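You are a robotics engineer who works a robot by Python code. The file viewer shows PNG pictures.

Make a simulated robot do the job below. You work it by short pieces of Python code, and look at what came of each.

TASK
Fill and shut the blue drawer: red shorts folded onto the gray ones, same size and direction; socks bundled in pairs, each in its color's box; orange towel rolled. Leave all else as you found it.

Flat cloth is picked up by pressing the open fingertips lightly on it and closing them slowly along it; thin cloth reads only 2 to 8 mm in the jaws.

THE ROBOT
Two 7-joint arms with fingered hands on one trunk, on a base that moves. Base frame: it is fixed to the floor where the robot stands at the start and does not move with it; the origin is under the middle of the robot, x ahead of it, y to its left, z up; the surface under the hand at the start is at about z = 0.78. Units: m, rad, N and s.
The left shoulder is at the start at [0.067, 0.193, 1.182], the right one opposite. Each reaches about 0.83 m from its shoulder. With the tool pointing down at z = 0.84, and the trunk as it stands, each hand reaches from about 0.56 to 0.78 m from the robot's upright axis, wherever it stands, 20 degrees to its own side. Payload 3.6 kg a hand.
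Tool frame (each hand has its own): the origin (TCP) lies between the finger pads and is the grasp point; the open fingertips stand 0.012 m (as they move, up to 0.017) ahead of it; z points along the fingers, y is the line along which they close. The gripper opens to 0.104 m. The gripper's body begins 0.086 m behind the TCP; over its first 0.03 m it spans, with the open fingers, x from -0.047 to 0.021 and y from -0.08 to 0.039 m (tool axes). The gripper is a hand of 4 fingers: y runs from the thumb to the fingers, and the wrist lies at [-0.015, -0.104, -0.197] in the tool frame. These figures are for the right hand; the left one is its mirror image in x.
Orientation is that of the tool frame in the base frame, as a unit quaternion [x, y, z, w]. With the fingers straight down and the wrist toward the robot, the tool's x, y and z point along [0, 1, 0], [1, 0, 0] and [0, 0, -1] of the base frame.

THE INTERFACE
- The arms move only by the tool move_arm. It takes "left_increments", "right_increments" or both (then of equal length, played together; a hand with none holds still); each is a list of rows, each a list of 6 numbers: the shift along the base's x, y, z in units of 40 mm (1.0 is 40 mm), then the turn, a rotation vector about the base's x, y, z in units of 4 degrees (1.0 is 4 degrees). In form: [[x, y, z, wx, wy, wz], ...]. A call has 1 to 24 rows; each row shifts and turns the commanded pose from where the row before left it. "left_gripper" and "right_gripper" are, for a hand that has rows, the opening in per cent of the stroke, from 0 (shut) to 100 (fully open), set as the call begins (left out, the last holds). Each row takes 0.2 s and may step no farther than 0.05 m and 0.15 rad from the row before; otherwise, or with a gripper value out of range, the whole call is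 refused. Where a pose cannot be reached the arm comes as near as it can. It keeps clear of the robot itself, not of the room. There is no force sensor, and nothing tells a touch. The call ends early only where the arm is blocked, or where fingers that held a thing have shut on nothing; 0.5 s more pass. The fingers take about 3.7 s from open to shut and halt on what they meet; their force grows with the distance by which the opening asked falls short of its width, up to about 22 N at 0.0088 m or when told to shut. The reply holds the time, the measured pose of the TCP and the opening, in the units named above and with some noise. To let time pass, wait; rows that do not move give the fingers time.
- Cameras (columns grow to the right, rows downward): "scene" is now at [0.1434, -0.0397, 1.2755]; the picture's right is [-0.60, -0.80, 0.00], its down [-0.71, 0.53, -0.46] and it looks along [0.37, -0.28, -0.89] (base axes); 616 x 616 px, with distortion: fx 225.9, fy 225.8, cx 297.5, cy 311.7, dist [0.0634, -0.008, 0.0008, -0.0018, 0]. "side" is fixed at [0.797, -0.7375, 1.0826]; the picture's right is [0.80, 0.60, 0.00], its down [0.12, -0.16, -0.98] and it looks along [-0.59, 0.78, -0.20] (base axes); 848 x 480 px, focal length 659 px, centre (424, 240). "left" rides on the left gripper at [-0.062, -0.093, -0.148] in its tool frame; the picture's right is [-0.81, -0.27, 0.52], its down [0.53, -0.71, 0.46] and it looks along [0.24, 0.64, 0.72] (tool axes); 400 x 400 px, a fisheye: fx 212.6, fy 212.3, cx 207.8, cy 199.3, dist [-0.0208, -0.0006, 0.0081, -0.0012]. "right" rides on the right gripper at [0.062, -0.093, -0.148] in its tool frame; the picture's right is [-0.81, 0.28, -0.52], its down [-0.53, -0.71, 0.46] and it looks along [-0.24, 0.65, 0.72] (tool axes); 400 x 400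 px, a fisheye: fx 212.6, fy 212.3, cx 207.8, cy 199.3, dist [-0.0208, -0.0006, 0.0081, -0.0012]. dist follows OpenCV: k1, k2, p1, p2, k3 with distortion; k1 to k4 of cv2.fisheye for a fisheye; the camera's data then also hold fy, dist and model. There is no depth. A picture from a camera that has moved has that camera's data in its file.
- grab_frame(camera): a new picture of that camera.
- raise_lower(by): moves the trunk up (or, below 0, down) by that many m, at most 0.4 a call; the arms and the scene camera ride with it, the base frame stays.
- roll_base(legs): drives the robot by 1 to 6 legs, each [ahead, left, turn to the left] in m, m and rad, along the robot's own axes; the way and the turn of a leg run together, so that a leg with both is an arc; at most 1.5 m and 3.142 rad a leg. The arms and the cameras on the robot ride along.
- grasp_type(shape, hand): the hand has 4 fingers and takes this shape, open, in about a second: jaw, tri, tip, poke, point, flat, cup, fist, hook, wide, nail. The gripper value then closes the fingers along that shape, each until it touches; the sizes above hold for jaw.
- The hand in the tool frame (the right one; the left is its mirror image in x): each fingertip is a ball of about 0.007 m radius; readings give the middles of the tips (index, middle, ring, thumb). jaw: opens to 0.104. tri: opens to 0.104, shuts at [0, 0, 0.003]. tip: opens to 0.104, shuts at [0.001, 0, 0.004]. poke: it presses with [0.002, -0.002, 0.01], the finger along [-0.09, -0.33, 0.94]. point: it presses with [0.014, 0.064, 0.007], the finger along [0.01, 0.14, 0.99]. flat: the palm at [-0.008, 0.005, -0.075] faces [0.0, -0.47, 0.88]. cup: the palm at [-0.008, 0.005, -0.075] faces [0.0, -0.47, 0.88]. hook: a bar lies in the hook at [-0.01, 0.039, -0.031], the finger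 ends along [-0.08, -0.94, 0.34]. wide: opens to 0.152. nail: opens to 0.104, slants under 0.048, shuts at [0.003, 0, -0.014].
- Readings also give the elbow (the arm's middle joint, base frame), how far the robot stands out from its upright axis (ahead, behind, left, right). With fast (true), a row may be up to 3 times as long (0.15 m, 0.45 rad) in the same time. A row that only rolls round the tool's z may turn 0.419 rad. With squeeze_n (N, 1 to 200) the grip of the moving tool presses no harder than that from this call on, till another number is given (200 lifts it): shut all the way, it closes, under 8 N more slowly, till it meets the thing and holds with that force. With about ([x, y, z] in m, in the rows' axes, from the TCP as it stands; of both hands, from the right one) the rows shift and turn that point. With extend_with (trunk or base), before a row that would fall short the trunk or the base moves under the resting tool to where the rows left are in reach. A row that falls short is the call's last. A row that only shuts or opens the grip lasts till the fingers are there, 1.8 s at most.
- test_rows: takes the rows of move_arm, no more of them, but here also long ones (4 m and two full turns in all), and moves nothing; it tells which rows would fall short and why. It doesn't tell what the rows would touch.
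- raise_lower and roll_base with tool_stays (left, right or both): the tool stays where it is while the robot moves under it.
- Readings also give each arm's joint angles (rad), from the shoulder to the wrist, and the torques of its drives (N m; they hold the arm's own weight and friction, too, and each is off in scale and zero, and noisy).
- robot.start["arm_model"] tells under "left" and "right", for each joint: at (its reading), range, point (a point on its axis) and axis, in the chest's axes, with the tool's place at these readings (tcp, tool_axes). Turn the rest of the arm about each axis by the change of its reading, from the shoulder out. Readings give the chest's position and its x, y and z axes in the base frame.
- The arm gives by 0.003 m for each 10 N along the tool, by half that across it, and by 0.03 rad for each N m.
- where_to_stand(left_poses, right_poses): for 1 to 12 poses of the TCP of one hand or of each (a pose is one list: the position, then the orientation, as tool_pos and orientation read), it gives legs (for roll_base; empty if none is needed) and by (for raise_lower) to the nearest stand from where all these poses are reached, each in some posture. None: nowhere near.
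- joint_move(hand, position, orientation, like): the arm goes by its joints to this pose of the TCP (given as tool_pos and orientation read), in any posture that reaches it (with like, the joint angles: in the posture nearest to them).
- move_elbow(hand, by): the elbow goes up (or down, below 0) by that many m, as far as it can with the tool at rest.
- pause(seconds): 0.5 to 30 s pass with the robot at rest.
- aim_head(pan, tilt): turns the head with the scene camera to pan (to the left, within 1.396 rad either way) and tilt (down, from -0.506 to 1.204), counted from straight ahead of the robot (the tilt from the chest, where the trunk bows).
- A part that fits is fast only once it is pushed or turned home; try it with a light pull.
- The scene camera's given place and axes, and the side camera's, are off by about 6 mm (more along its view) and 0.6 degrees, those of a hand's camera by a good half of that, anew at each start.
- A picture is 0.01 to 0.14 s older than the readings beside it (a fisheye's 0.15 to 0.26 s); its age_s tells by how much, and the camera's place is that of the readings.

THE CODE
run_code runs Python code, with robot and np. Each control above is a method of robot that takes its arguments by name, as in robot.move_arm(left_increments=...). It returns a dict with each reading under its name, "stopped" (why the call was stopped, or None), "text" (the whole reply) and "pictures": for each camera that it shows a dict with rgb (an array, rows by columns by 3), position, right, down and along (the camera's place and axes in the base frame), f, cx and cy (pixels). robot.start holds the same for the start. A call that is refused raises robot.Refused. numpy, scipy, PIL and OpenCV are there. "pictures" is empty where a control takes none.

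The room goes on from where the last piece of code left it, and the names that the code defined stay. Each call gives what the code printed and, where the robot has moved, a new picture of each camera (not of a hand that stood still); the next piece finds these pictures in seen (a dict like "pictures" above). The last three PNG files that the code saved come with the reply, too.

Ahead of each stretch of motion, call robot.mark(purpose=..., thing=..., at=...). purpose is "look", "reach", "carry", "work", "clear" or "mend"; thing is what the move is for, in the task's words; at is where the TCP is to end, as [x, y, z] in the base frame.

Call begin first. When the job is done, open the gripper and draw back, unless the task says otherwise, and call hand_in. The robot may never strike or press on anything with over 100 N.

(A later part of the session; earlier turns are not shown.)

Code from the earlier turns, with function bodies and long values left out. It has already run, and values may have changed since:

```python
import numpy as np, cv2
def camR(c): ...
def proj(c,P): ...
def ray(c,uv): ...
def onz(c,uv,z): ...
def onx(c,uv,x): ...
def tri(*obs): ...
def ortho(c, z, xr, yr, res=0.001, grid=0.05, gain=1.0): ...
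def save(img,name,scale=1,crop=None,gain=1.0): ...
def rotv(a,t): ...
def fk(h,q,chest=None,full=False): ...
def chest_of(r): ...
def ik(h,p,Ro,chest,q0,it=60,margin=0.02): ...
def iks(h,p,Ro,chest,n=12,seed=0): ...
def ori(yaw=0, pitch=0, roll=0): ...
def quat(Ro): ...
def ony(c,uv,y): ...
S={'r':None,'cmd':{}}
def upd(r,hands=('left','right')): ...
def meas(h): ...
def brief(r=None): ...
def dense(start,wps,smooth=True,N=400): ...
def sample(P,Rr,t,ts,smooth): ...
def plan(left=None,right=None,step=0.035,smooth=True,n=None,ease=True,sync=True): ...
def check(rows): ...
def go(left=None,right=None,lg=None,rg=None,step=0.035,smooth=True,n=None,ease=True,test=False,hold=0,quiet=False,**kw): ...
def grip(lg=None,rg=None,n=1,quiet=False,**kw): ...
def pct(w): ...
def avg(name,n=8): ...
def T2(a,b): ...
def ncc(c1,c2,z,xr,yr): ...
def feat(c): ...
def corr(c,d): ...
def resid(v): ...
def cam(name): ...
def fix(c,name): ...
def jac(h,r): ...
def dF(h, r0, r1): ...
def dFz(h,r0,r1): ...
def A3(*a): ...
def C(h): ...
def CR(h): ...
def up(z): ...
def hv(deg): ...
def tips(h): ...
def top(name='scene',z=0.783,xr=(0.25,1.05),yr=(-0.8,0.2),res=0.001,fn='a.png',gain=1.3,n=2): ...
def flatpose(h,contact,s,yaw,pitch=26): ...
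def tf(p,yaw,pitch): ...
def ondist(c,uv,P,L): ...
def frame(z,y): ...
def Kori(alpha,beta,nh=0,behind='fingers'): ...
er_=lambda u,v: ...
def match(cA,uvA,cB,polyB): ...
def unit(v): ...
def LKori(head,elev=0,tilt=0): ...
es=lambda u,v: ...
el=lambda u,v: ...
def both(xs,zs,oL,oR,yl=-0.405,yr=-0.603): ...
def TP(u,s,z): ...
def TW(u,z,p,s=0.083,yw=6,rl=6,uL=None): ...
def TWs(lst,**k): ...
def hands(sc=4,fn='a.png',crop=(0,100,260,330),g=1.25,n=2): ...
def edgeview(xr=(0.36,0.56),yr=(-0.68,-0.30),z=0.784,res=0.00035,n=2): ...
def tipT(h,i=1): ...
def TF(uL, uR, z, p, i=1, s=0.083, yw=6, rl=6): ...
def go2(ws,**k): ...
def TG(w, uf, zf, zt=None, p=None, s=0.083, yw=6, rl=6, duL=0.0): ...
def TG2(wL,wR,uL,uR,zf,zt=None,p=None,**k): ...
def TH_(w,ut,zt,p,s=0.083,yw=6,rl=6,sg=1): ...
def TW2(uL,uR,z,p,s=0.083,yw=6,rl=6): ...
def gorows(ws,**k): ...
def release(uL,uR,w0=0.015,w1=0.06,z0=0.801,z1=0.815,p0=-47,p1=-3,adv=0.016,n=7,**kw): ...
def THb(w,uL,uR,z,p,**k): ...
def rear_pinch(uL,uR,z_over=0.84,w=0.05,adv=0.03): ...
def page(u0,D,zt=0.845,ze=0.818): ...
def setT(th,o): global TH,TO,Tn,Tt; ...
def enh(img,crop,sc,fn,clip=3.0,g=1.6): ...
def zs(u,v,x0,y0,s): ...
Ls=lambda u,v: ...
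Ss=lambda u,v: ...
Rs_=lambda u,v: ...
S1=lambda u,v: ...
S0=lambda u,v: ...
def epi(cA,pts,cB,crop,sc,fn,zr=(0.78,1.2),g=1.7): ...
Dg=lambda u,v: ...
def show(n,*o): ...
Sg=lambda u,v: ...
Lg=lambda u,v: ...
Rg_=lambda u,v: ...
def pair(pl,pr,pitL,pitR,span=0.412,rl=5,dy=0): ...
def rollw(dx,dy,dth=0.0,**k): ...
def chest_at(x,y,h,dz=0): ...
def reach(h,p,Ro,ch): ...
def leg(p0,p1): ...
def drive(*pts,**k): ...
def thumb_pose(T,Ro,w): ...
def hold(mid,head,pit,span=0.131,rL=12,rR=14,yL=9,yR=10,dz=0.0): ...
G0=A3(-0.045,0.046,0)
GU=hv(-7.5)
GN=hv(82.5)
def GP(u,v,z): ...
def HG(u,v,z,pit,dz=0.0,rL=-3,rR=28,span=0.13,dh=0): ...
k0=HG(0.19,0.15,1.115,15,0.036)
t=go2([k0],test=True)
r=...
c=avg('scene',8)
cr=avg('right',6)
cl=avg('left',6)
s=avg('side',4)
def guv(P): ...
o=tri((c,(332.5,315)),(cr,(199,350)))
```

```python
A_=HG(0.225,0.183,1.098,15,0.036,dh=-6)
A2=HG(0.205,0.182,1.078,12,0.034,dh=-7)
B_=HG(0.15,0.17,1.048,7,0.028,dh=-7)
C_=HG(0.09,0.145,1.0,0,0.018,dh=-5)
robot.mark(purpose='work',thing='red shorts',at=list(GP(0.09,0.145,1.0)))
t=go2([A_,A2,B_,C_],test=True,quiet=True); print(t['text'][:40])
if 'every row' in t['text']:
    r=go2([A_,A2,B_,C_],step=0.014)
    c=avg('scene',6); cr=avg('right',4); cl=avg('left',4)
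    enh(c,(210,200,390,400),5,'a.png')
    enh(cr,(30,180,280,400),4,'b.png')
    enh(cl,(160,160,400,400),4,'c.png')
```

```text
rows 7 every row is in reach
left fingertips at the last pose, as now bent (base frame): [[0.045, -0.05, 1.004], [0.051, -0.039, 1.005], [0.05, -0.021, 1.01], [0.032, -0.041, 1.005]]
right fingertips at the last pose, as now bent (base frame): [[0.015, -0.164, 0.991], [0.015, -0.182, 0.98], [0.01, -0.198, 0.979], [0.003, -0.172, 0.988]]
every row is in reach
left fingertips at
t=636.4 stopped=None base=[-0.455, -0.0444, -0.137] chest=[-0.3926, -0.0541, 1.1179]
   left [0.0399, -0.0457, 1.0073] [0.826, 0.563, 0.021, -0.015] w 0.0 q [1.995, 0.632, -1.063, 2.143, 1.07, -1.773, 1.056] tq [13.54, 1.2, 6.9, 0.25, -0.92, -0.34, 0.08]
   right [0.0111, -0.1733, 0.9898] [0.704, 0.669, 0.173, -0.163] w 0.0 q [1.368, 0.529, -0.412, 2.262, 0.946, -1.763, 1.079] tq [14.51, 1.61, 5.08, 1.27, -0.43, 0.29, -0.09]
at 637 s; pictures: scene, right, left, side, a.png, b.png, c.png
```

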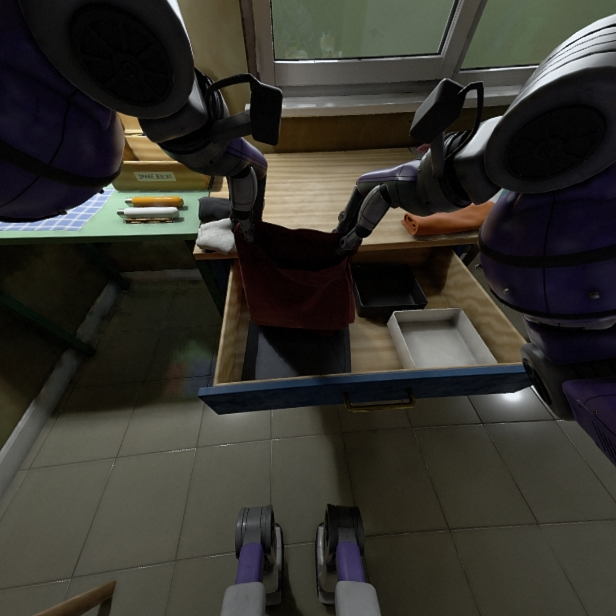

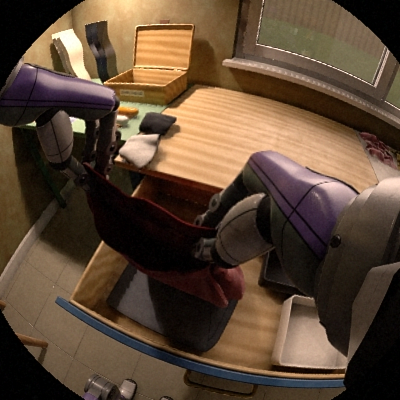

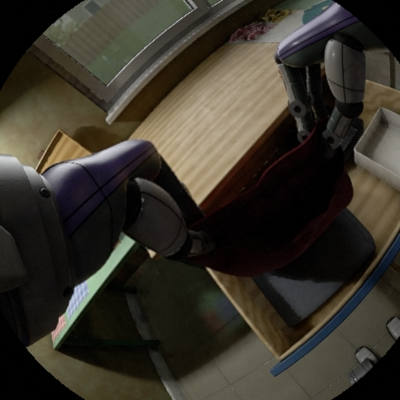

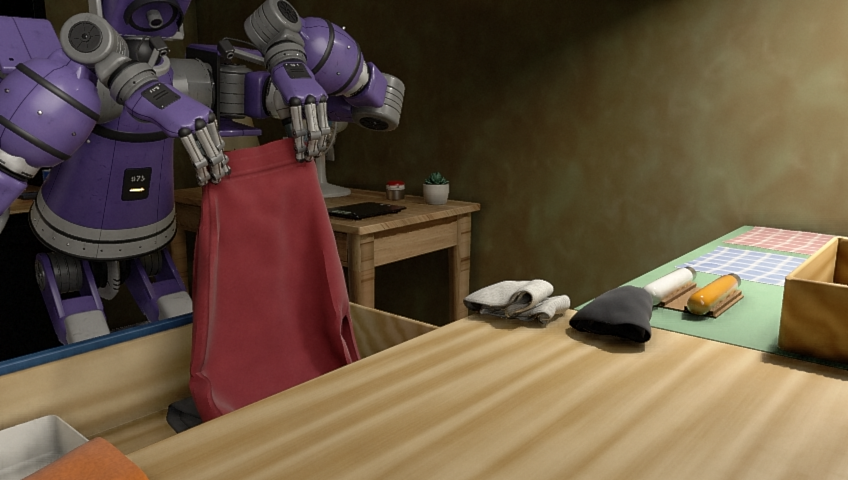

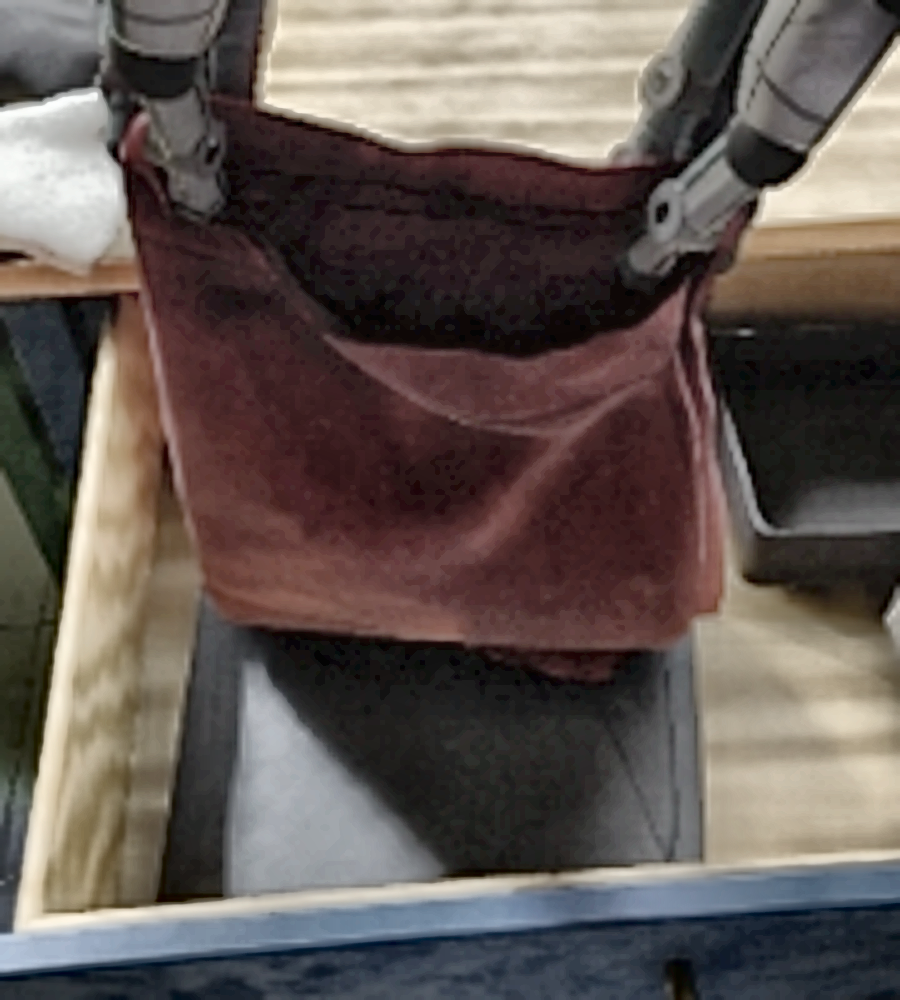

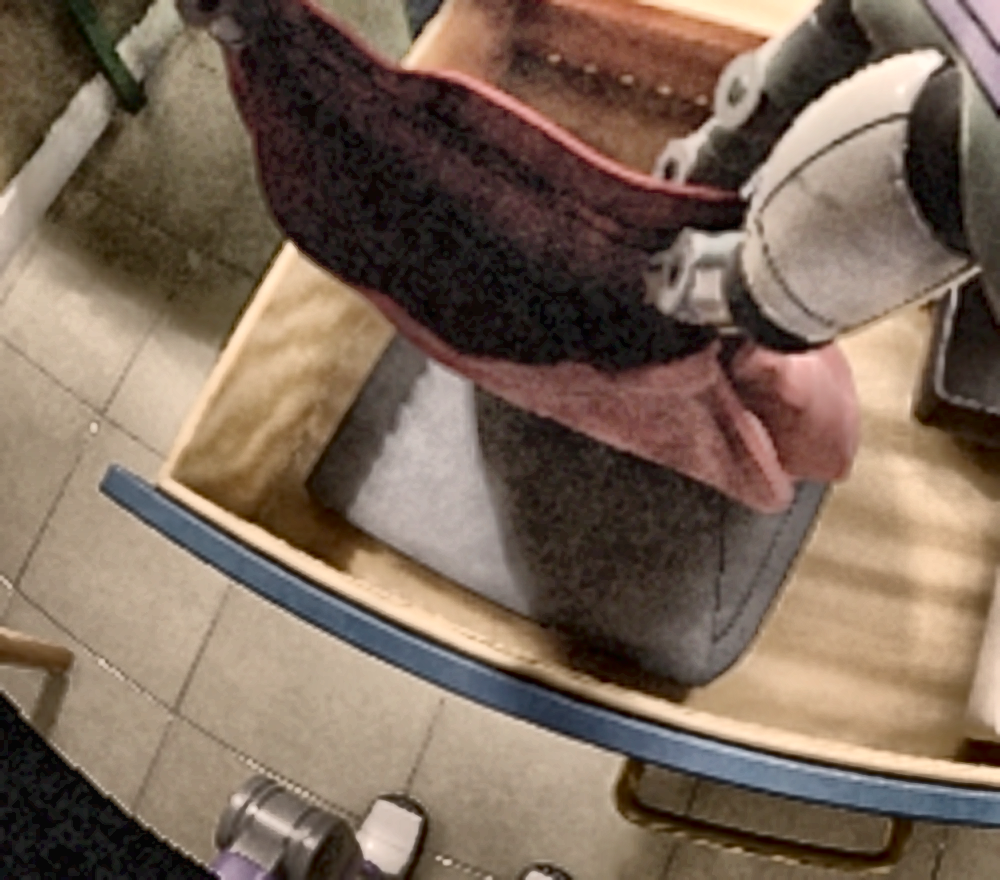

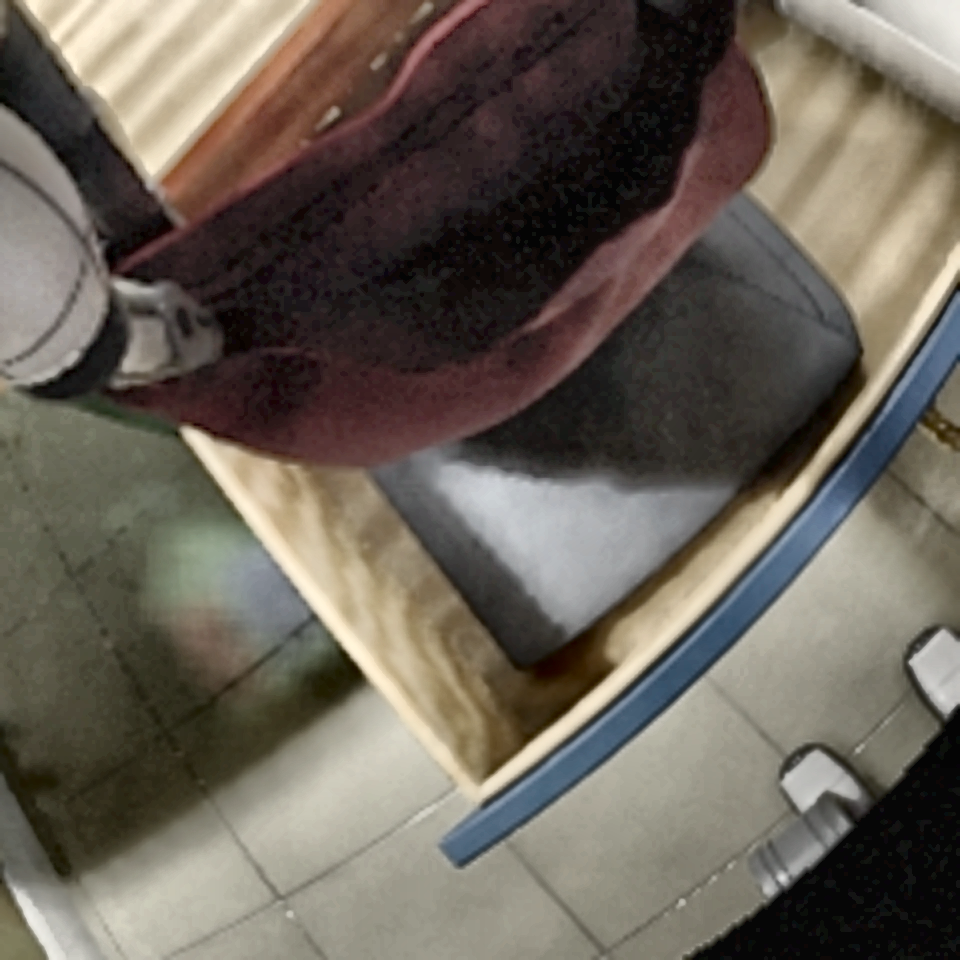

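```python
c=avg('scene',16); s=avg('side',6)
enh(c,(240,290,365,350),9,'a.png',clip=2.5,g=2.0)
save(s['rgb'],'b.png',scale=4,crop=(150,250,400,450),gain=1.2)
for uv in [(326,335.6),(331,334),(310,331),(346,328),(353,322),(252,322),(280,327)]:
    print(np.round(uv),[guv(onz(c,uv,z)) for z in (0.635,0.66,0.69)])
o=tri((c,(346.5,327.5)),(cr,(30+775/4,180+508/4))); print(o,guv(o[0]))
o=tri((c,(353.5,322)),(cr,(30+845/4,180+478/4))); print(o,guv(o[0]))
```

```text
[326. 336.] [array([0.137, 0.231, 0.635]), array([0.122, 0.227, 0.66 ]), array([0.104, 0.223, 0.69 ])]
[331 334] [array([0.142, 0.246, 0.635]), array([0.127, 0.242, 0.66 ]), array([0.109, 0.236, 0.69 ])]
[310 331] [array([0.154, 0.185, 0.635]), array([0.138, 0.183, 0.66 ]), array([0.119, 0.181, 0.69 ])]
[346 328] [array([0.163, 0.293, 0.635]), array([0.147, 0.287, 0.66 ]), array([0.127, 0.279, 0.69 ])]
[353 322] [array([0.184, 0.318, 0.635]), array([0.167, 0.31 , 0.66 ]), array([0.147, 0.301, 0.69 ])]
[252 322] [array([0.189, 0.008, 0.635]), array([0.172, 0.014, 0.66 ]), array([0.152, 0.021, 0.69 ])]
[280 327] [array([0.17 , 0.094, 0.635]), array([0.153, 0.097, 0.66 ]), array([0.134, 0.099, 0.69 ])]
(array([ 0.0121, -0.2287,  0.7473]), [0.0008, 0.0008]) [0.092 0.265 0.747]
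(array([ 0.0441, -0.2637,  0.7162]), [0.001, 0.001]) [0.129 0.295 0.716]
at 637 s; pictures: a.png, b.png
```

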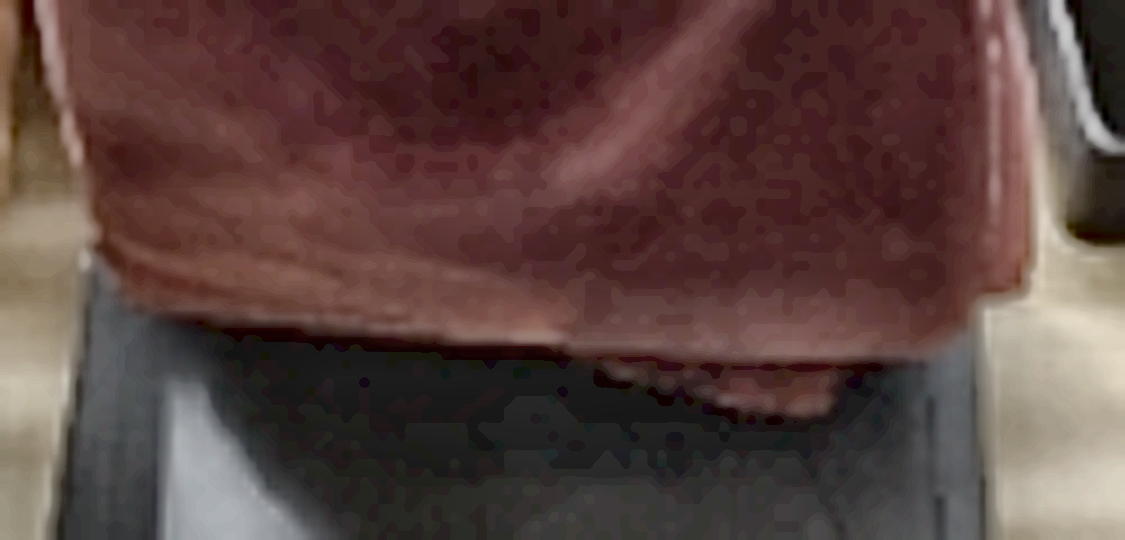

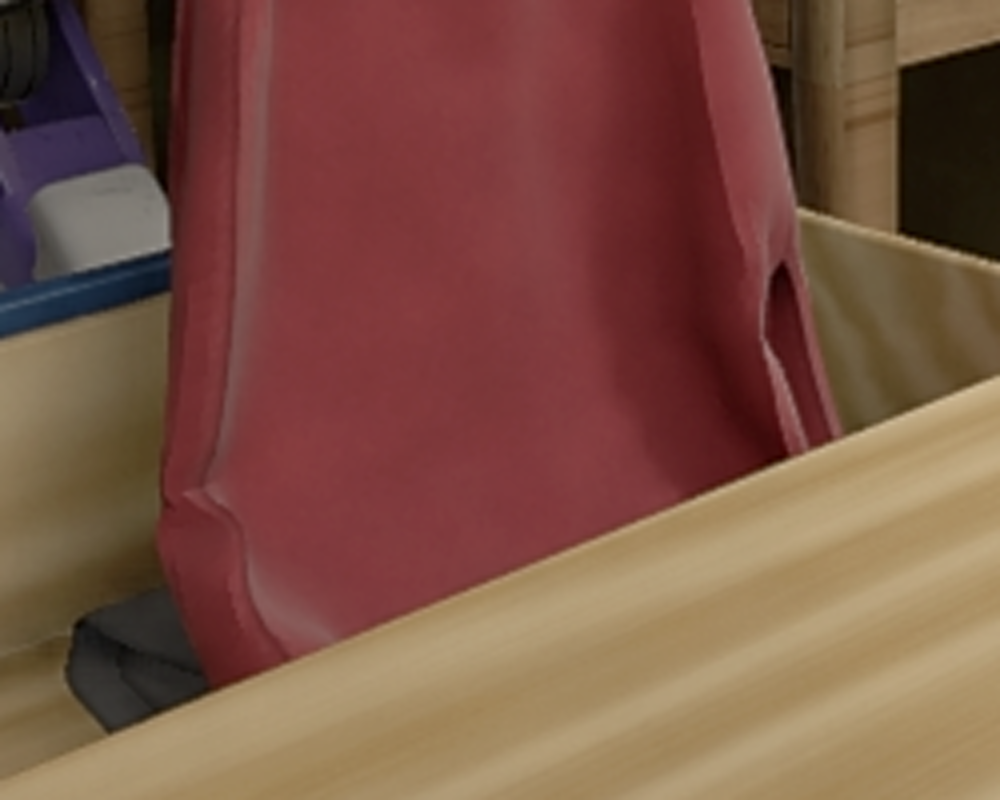

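```python
robot.mark(purpose='mend',thing='red shorts',at=list(GP(0.275,0.18,1.10)))
W=[HG(0.16,0.165,1.07,7,0.026,dh=-6),HG(0.23,0.178,1.108,12,0.03,dh=-6),HG(0.28,0.18,1.10,14,0.03,dh=-6)]
t=go2(W,test=True,quiet=True)
if 'every row' in t['text']:
    r=go2(W,step=0.02,quiet=True); brief(r)
    c=avg('scene',6); cr=avg('right',4); s=avg('side',3)
    enh(c,(220,200,380,360),6,'a.png')
    enh(cr,(50,230,250,400),5,'b.png')
```

```text
rows 7 every row is in reach
left fingertips at the last pose, as now bent (base frame): [[0.23, -0.11, 1.111], [0.237, -0.099, 1.113], [0.235, -0.081, 1.115], [0.218, -0.101, 1.109]]
right fingertips at the last pose, as now bent (base frame): [[0.199, -0.224, 1.086], [0.199, -0.242, 1.076], [0.192, -0.257, 1.073], [0.186, -0.231, 1.08]]
t=640.0 stopped=None base=[-0.455, -0.0444, -0.137] chest=[-0.3925, -0.0542, 1.1189]
   left [0.2251, -0.1061, 1.1124] [0.827, 0.548, 0.087, 0.085] w 0.0 q [2.185, 0.344, -1.065, 1.354, 0.911, -1.414, 0.609] tq [18.26, 1.81, 7.16, 1.36, -1.17, 0.6, 0.18]
   right [0.1936, -0.232, 1.084] [0.721, 0.64, 0.253, -0.08] w 0.0 q [1.738, 0.435, -0.494, 1.587, 0.826, -1.45, 0.778] tq [18.95, 1.93, 6.07, 3.01, -0.44, 0.86, -0.08]
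at 641 s; pictures: scene, right, left, side, a.png, b.png
```

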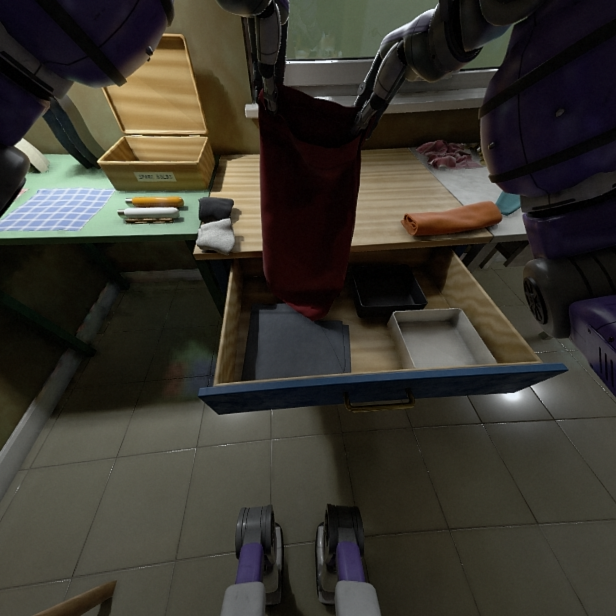

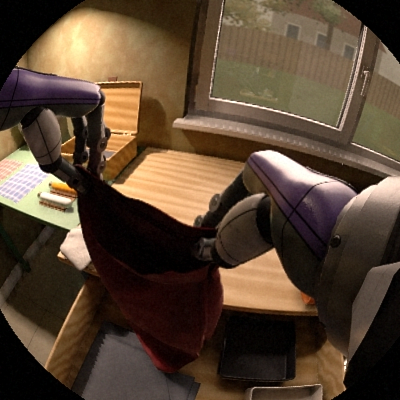

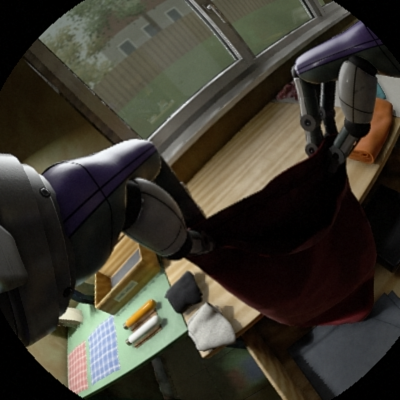

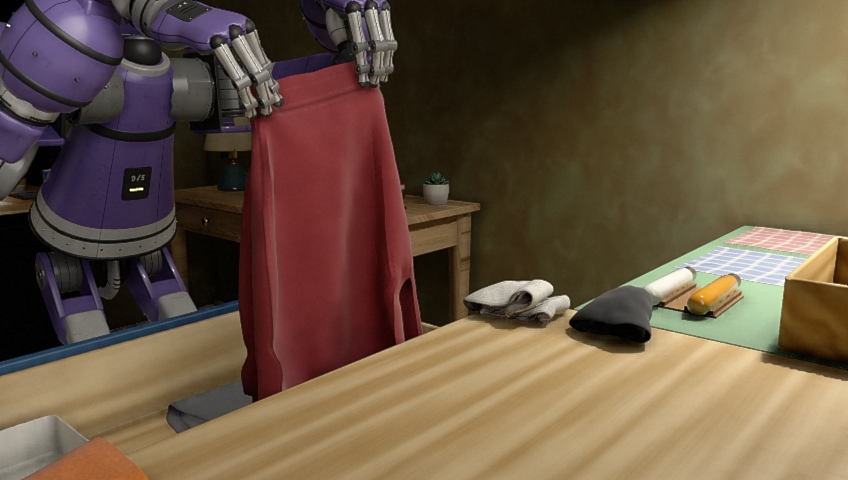

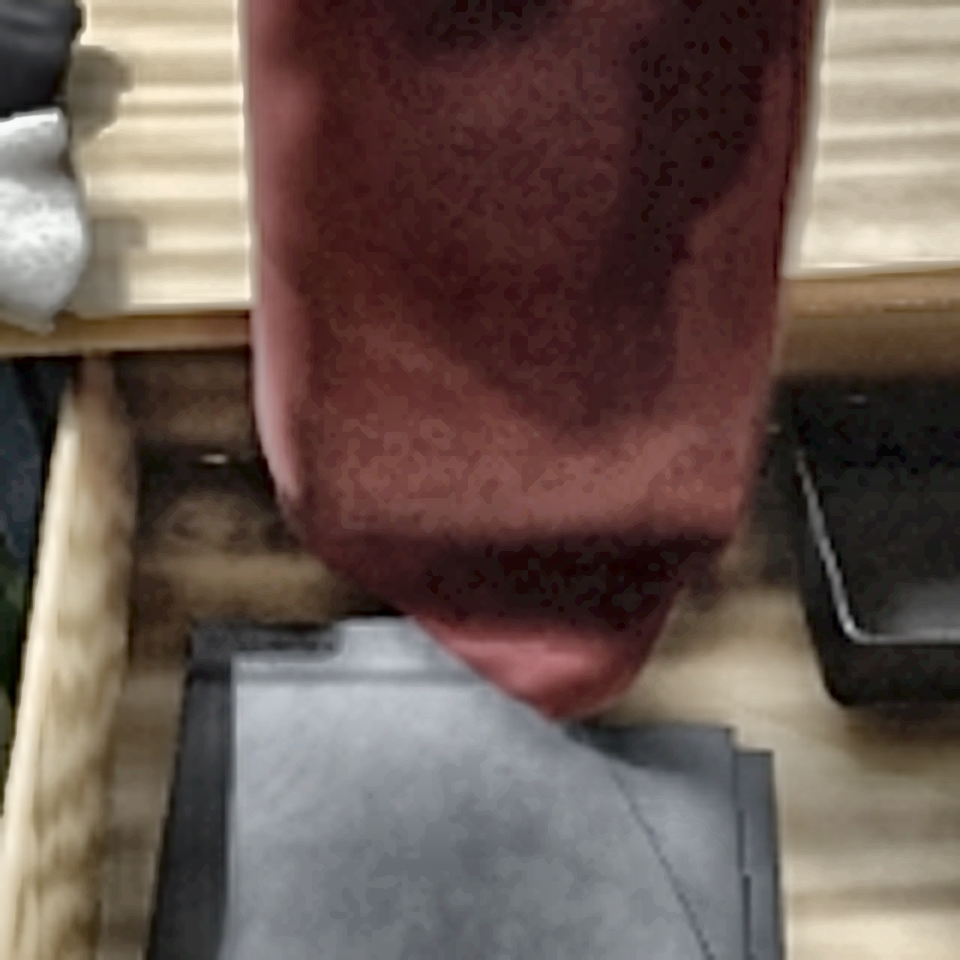

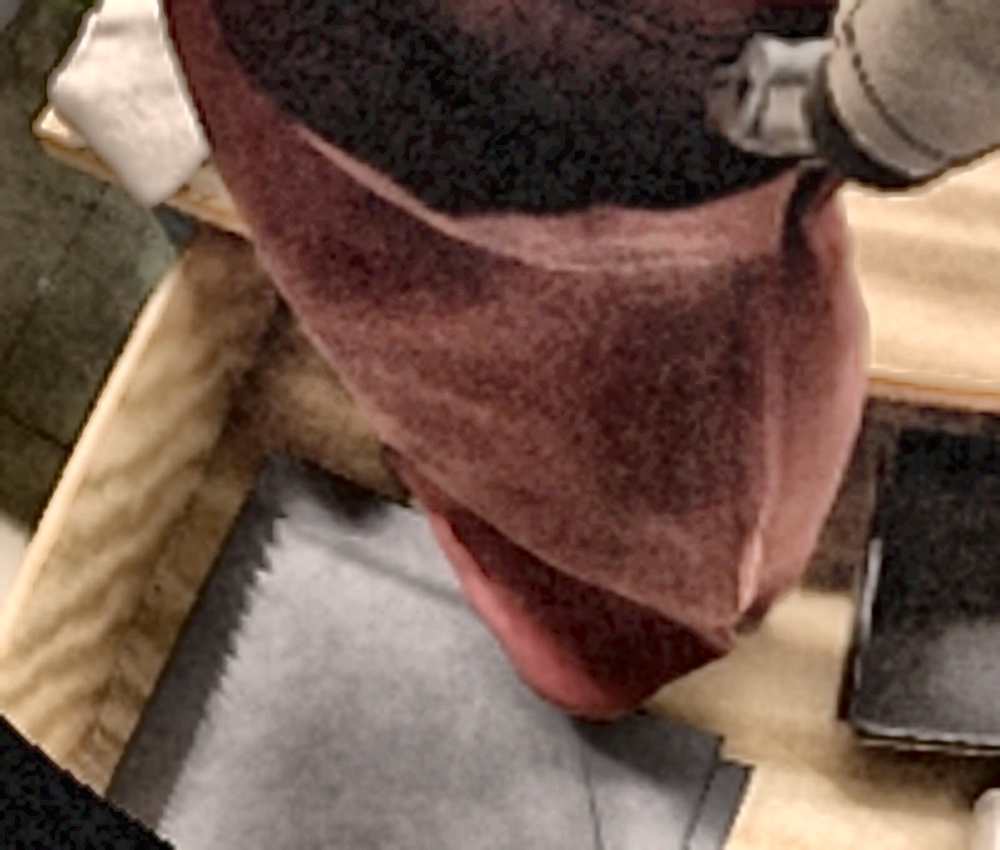

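```python
p0=A3(-0.283,-0.0675,1.286)
for name,uvs,q in [('near corner',(343/1.4,517/1.4),A3(0.287,-0.29,0.63)),('far corner',(280/1.4,506/1.4),A3(0.305,-0.40,0.63))]:
    d1=unit(q-p0); p1=np.array(s['position']); d2=unit(onz(s,uvs,0.7)-p1)
    tt=np.linalg.lstsq(np.c_[d1,-d2],p1-p0,rcond=None)[0]
    print(name,(p0+d1*tt[0]).round(3),(p1+d2*tt[1]).round(3))
o=tri((c,(220+560/6,200+718/6)),(cr,(50+600/5,230+718/5))); print(o,guv(o[0]))
o=tri((c,(220+725/6,200+545/6)),(cr,(50+730/5,230+645/5))); print(o,guv(o[0]))
save(s['rgb'],'b.png',scale=4,crop=(200,230,450,430),gain=1.2)
```

```text
near corner [ 0.171 -0.245  0.763] [ 0.163 -0.258  0.76 ]
far corner [ 0.161 -0.319  0.79 ] [ 0.161 -0.319  0.79 ]
(array([ 0.1166, -0.1876,  0.6359]), [0.0143, 0.0143]) [0.191 0.211 0.636]
(array([ 0.1496, -0.256 ,  0.725 ]), [0.0006, 0.0006]) [0.232 0.274 0.725]
at 641 s; pictures: b.png
```

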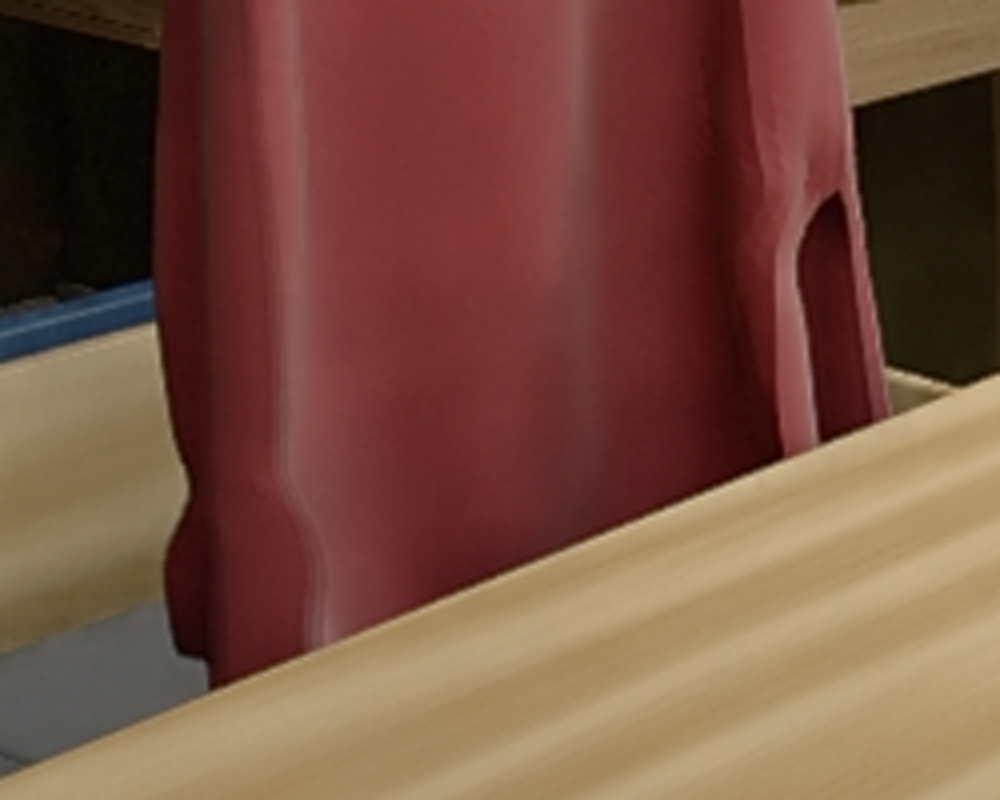

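```python
robot.mark(purpose='mend',thing='red shorts',at=list(GP(0.29,0.18,1.152)))
W=[HG(0.29,0.18,1.152,17,0.03,dh=-6)]
t=go2(W,test=True,quiet=True)
if 'every row' in t['text']:
    r=go2(W,step=0.02,quiet=True); brief(r)
    c=avg('scene',6); cr=avg('right',4); s=avg('side',3)
    enh(c,(220,200,380,360),6,'a.png')
    enh(cr,(50,230,250,400),5,'b.png')
```

```text
rows 2 every row is in reach
left fingertips at the last pose, as now bent (base frame): [[0.241, -0.112, 1.164], [0.247, -0.1, 1.165], [0.245, -0.082, 1.167], [0.229, -0.102, 1.161]]
right fingertips at the last pose, as now bent (base frame): [[0.209, -0.225, 1.138], [0.209, -0.243, 1.128], [0.202, -0.258, 1.125], [0.197, -0.232, 1.131]]
t=641.9 stopped=None base=[-0.455, -0.0444, -0.137] chest=[-0.3926, -0.0542, 1.1189]
   left [0.2353, -0.1076, 1.1652] [0.824, 0.547, 0.103, 0.106] w 0.0 q [2.271, 0.293, -1.026, 1.236, 0.918, -1.41, 0.541] tq [18.35, 1.94, 6.58, 1.56, -1.13, 0.7, 0.16]
   right [0.2035, -0.2333, 1.1358] [0.724, 0.632, 0.269, -0.06] w 0.0 q [1.855, 0.398, -0.492, 1.513, 0.805, -1.475, 0.775] tq [19.03, 1.46, 5.32, 2.84, -0.45, 0.93, -0.02]
at 643 s; pictures: scene, right, left, side, a.png, b.png
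```

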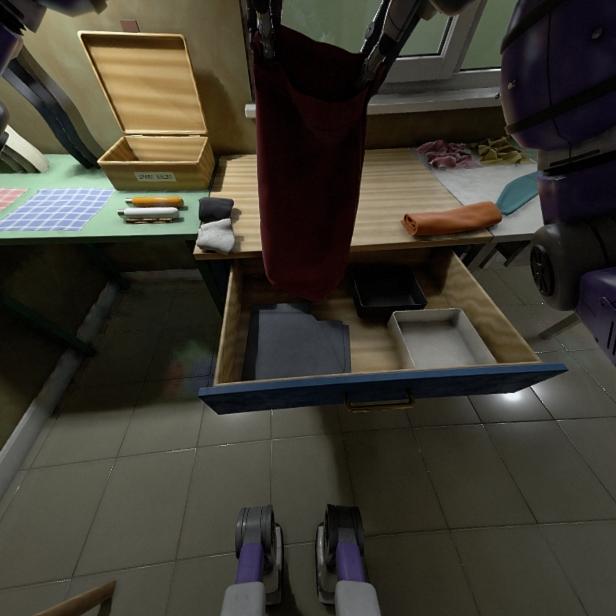

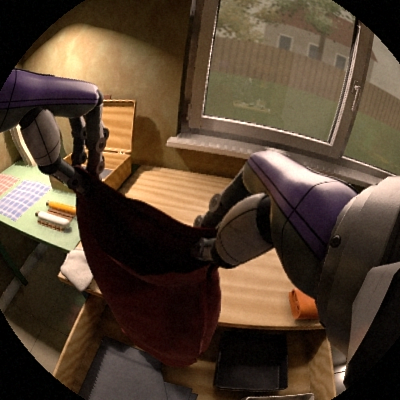

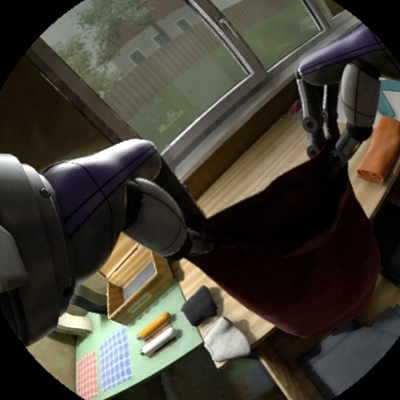

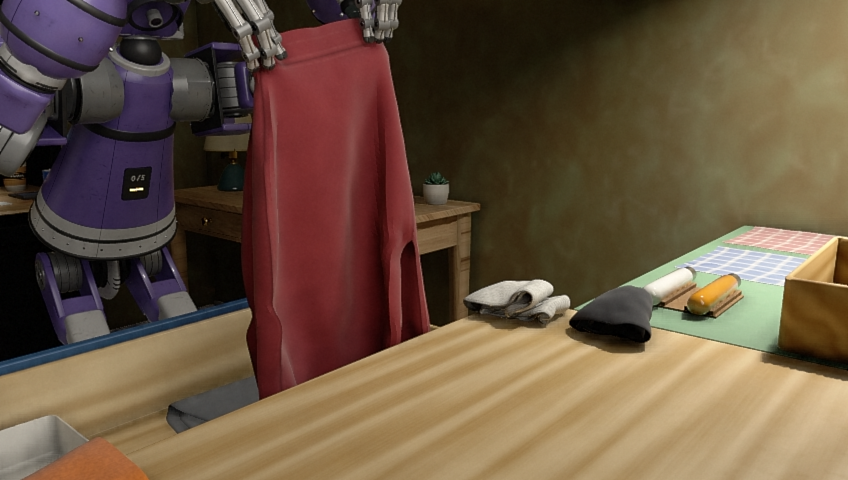

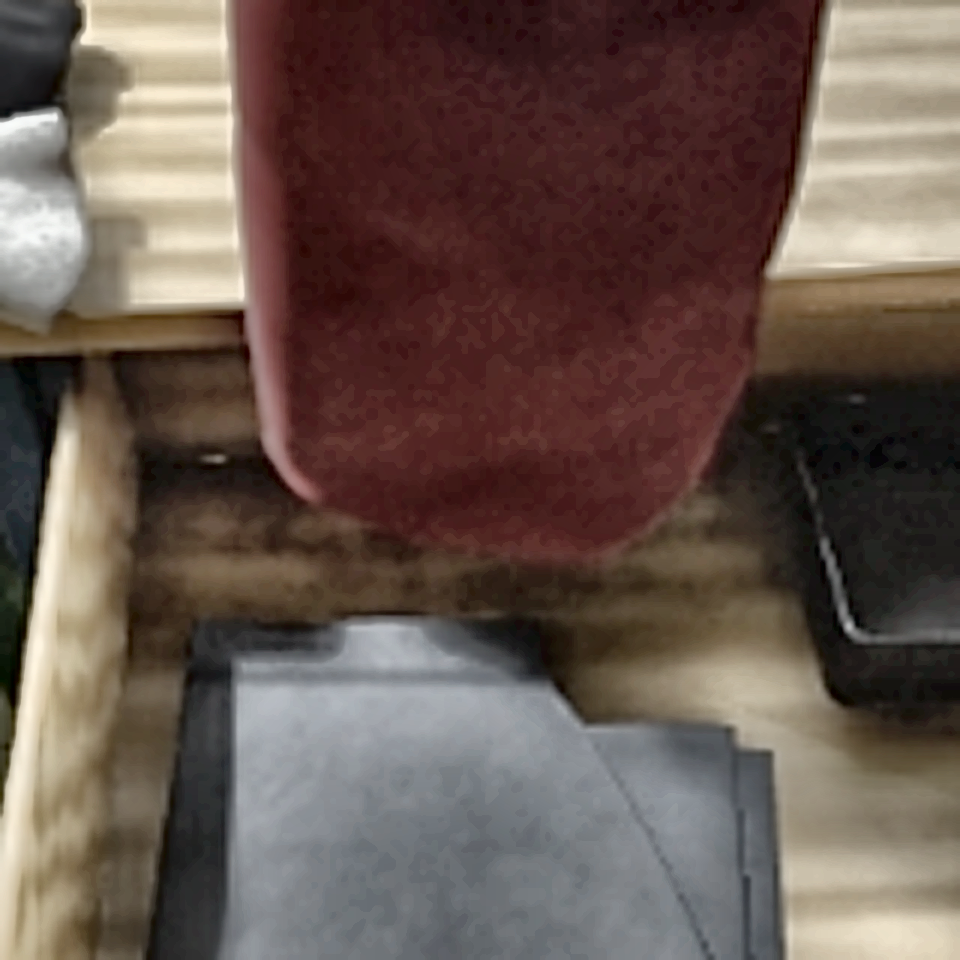

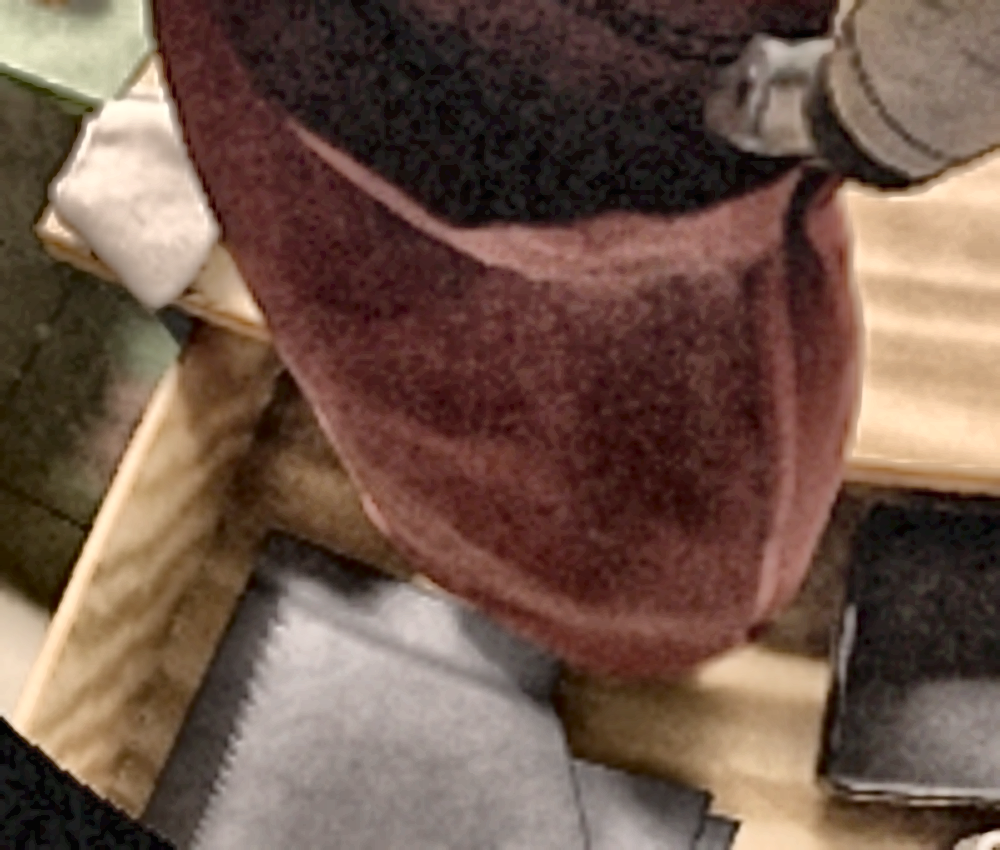

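```python
tab=[(0.27,0.187,1.134,15,0.03,-6),(0.23,0.188,1.115,12,0.029,-6),(0.19,0.183,1.094,8,0.027,-6),(0.15,0.172,1.068,3,0.024,-6),(0.115,0.158,1.04,-2,0.02,-5),(0.082,0.142,1.012,-8,0.015,-4),(0.055,0.128,0.986,-14,0.01,-3),(0.036,0.118,0.968,-19,0.006,-2),(0.026,0.112,0.957,-22,0.004,-1)]
W=[HG(u,v,z,p,dz,dh=dh) for u,v,z,p,dz,dh in tab]
robot.mark(purpose='work',thing='red shorts',at=list(GP(0.026,0.112,0.957)))
t=go2(W,test=True,quiet=True)
if 'every row' in t['text']:
    r=gorows(W); brief(r)
    c=avg('scene',6); cr=avg('right',6); cl=avg('left',6)
    enh(c,(210,220,390,420),5,'a.png')
    enh(cr,(40,60,300,320),4,'b.png')
    enh(cl,(130,60,390,320),4,'c.png')
```

```text
rows 11 every row is in reach
left fingertips at the last pose, as now bent (base frame): [[-0.02, -0.007, 0.952], [-0.014, 0.005, 0.952], [-0.015, 0.022, 0.959], [-0.032, 0.001, 0.959]]
right fingertips at the last pose, as now bent (base frame): [[-0.042, -0.123, 0.955], [-0.041, -0.141, 0.944], [-0.043, -0.158, 0.943], [-0.052, -0.135, 0.955]]
t=645.1 stopped=None base=[-0.455, -0.0444, -0.137] chest=[-0.3925, -0.0543, 1.1178]
   left [-0.0239, -0.0042, 0.9574] [0.789, 0.583, -0.092, -0.17] w 0.0 q [2.091, 0.726, -1.265, 2.147, 1.426, -1.782, 1.192] tq [13.07, 1.06, 6.62, -0.26, -0.41, -0.78, -0.04]
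   right [-0.0433, -0.1325, 0.9541] [0.632, 0.715, 0.033, -0.297] w 0.0 q [1.482, 0.569, -0.628, 2.136, 1.318, -1.737, 1.108] tq [15.08, 1.48, 5.82, 1.18, 0.02, 0.07, -0.15]
at 645 s; pictures: scene, right, left, side, a.png, b.png, c.png
```

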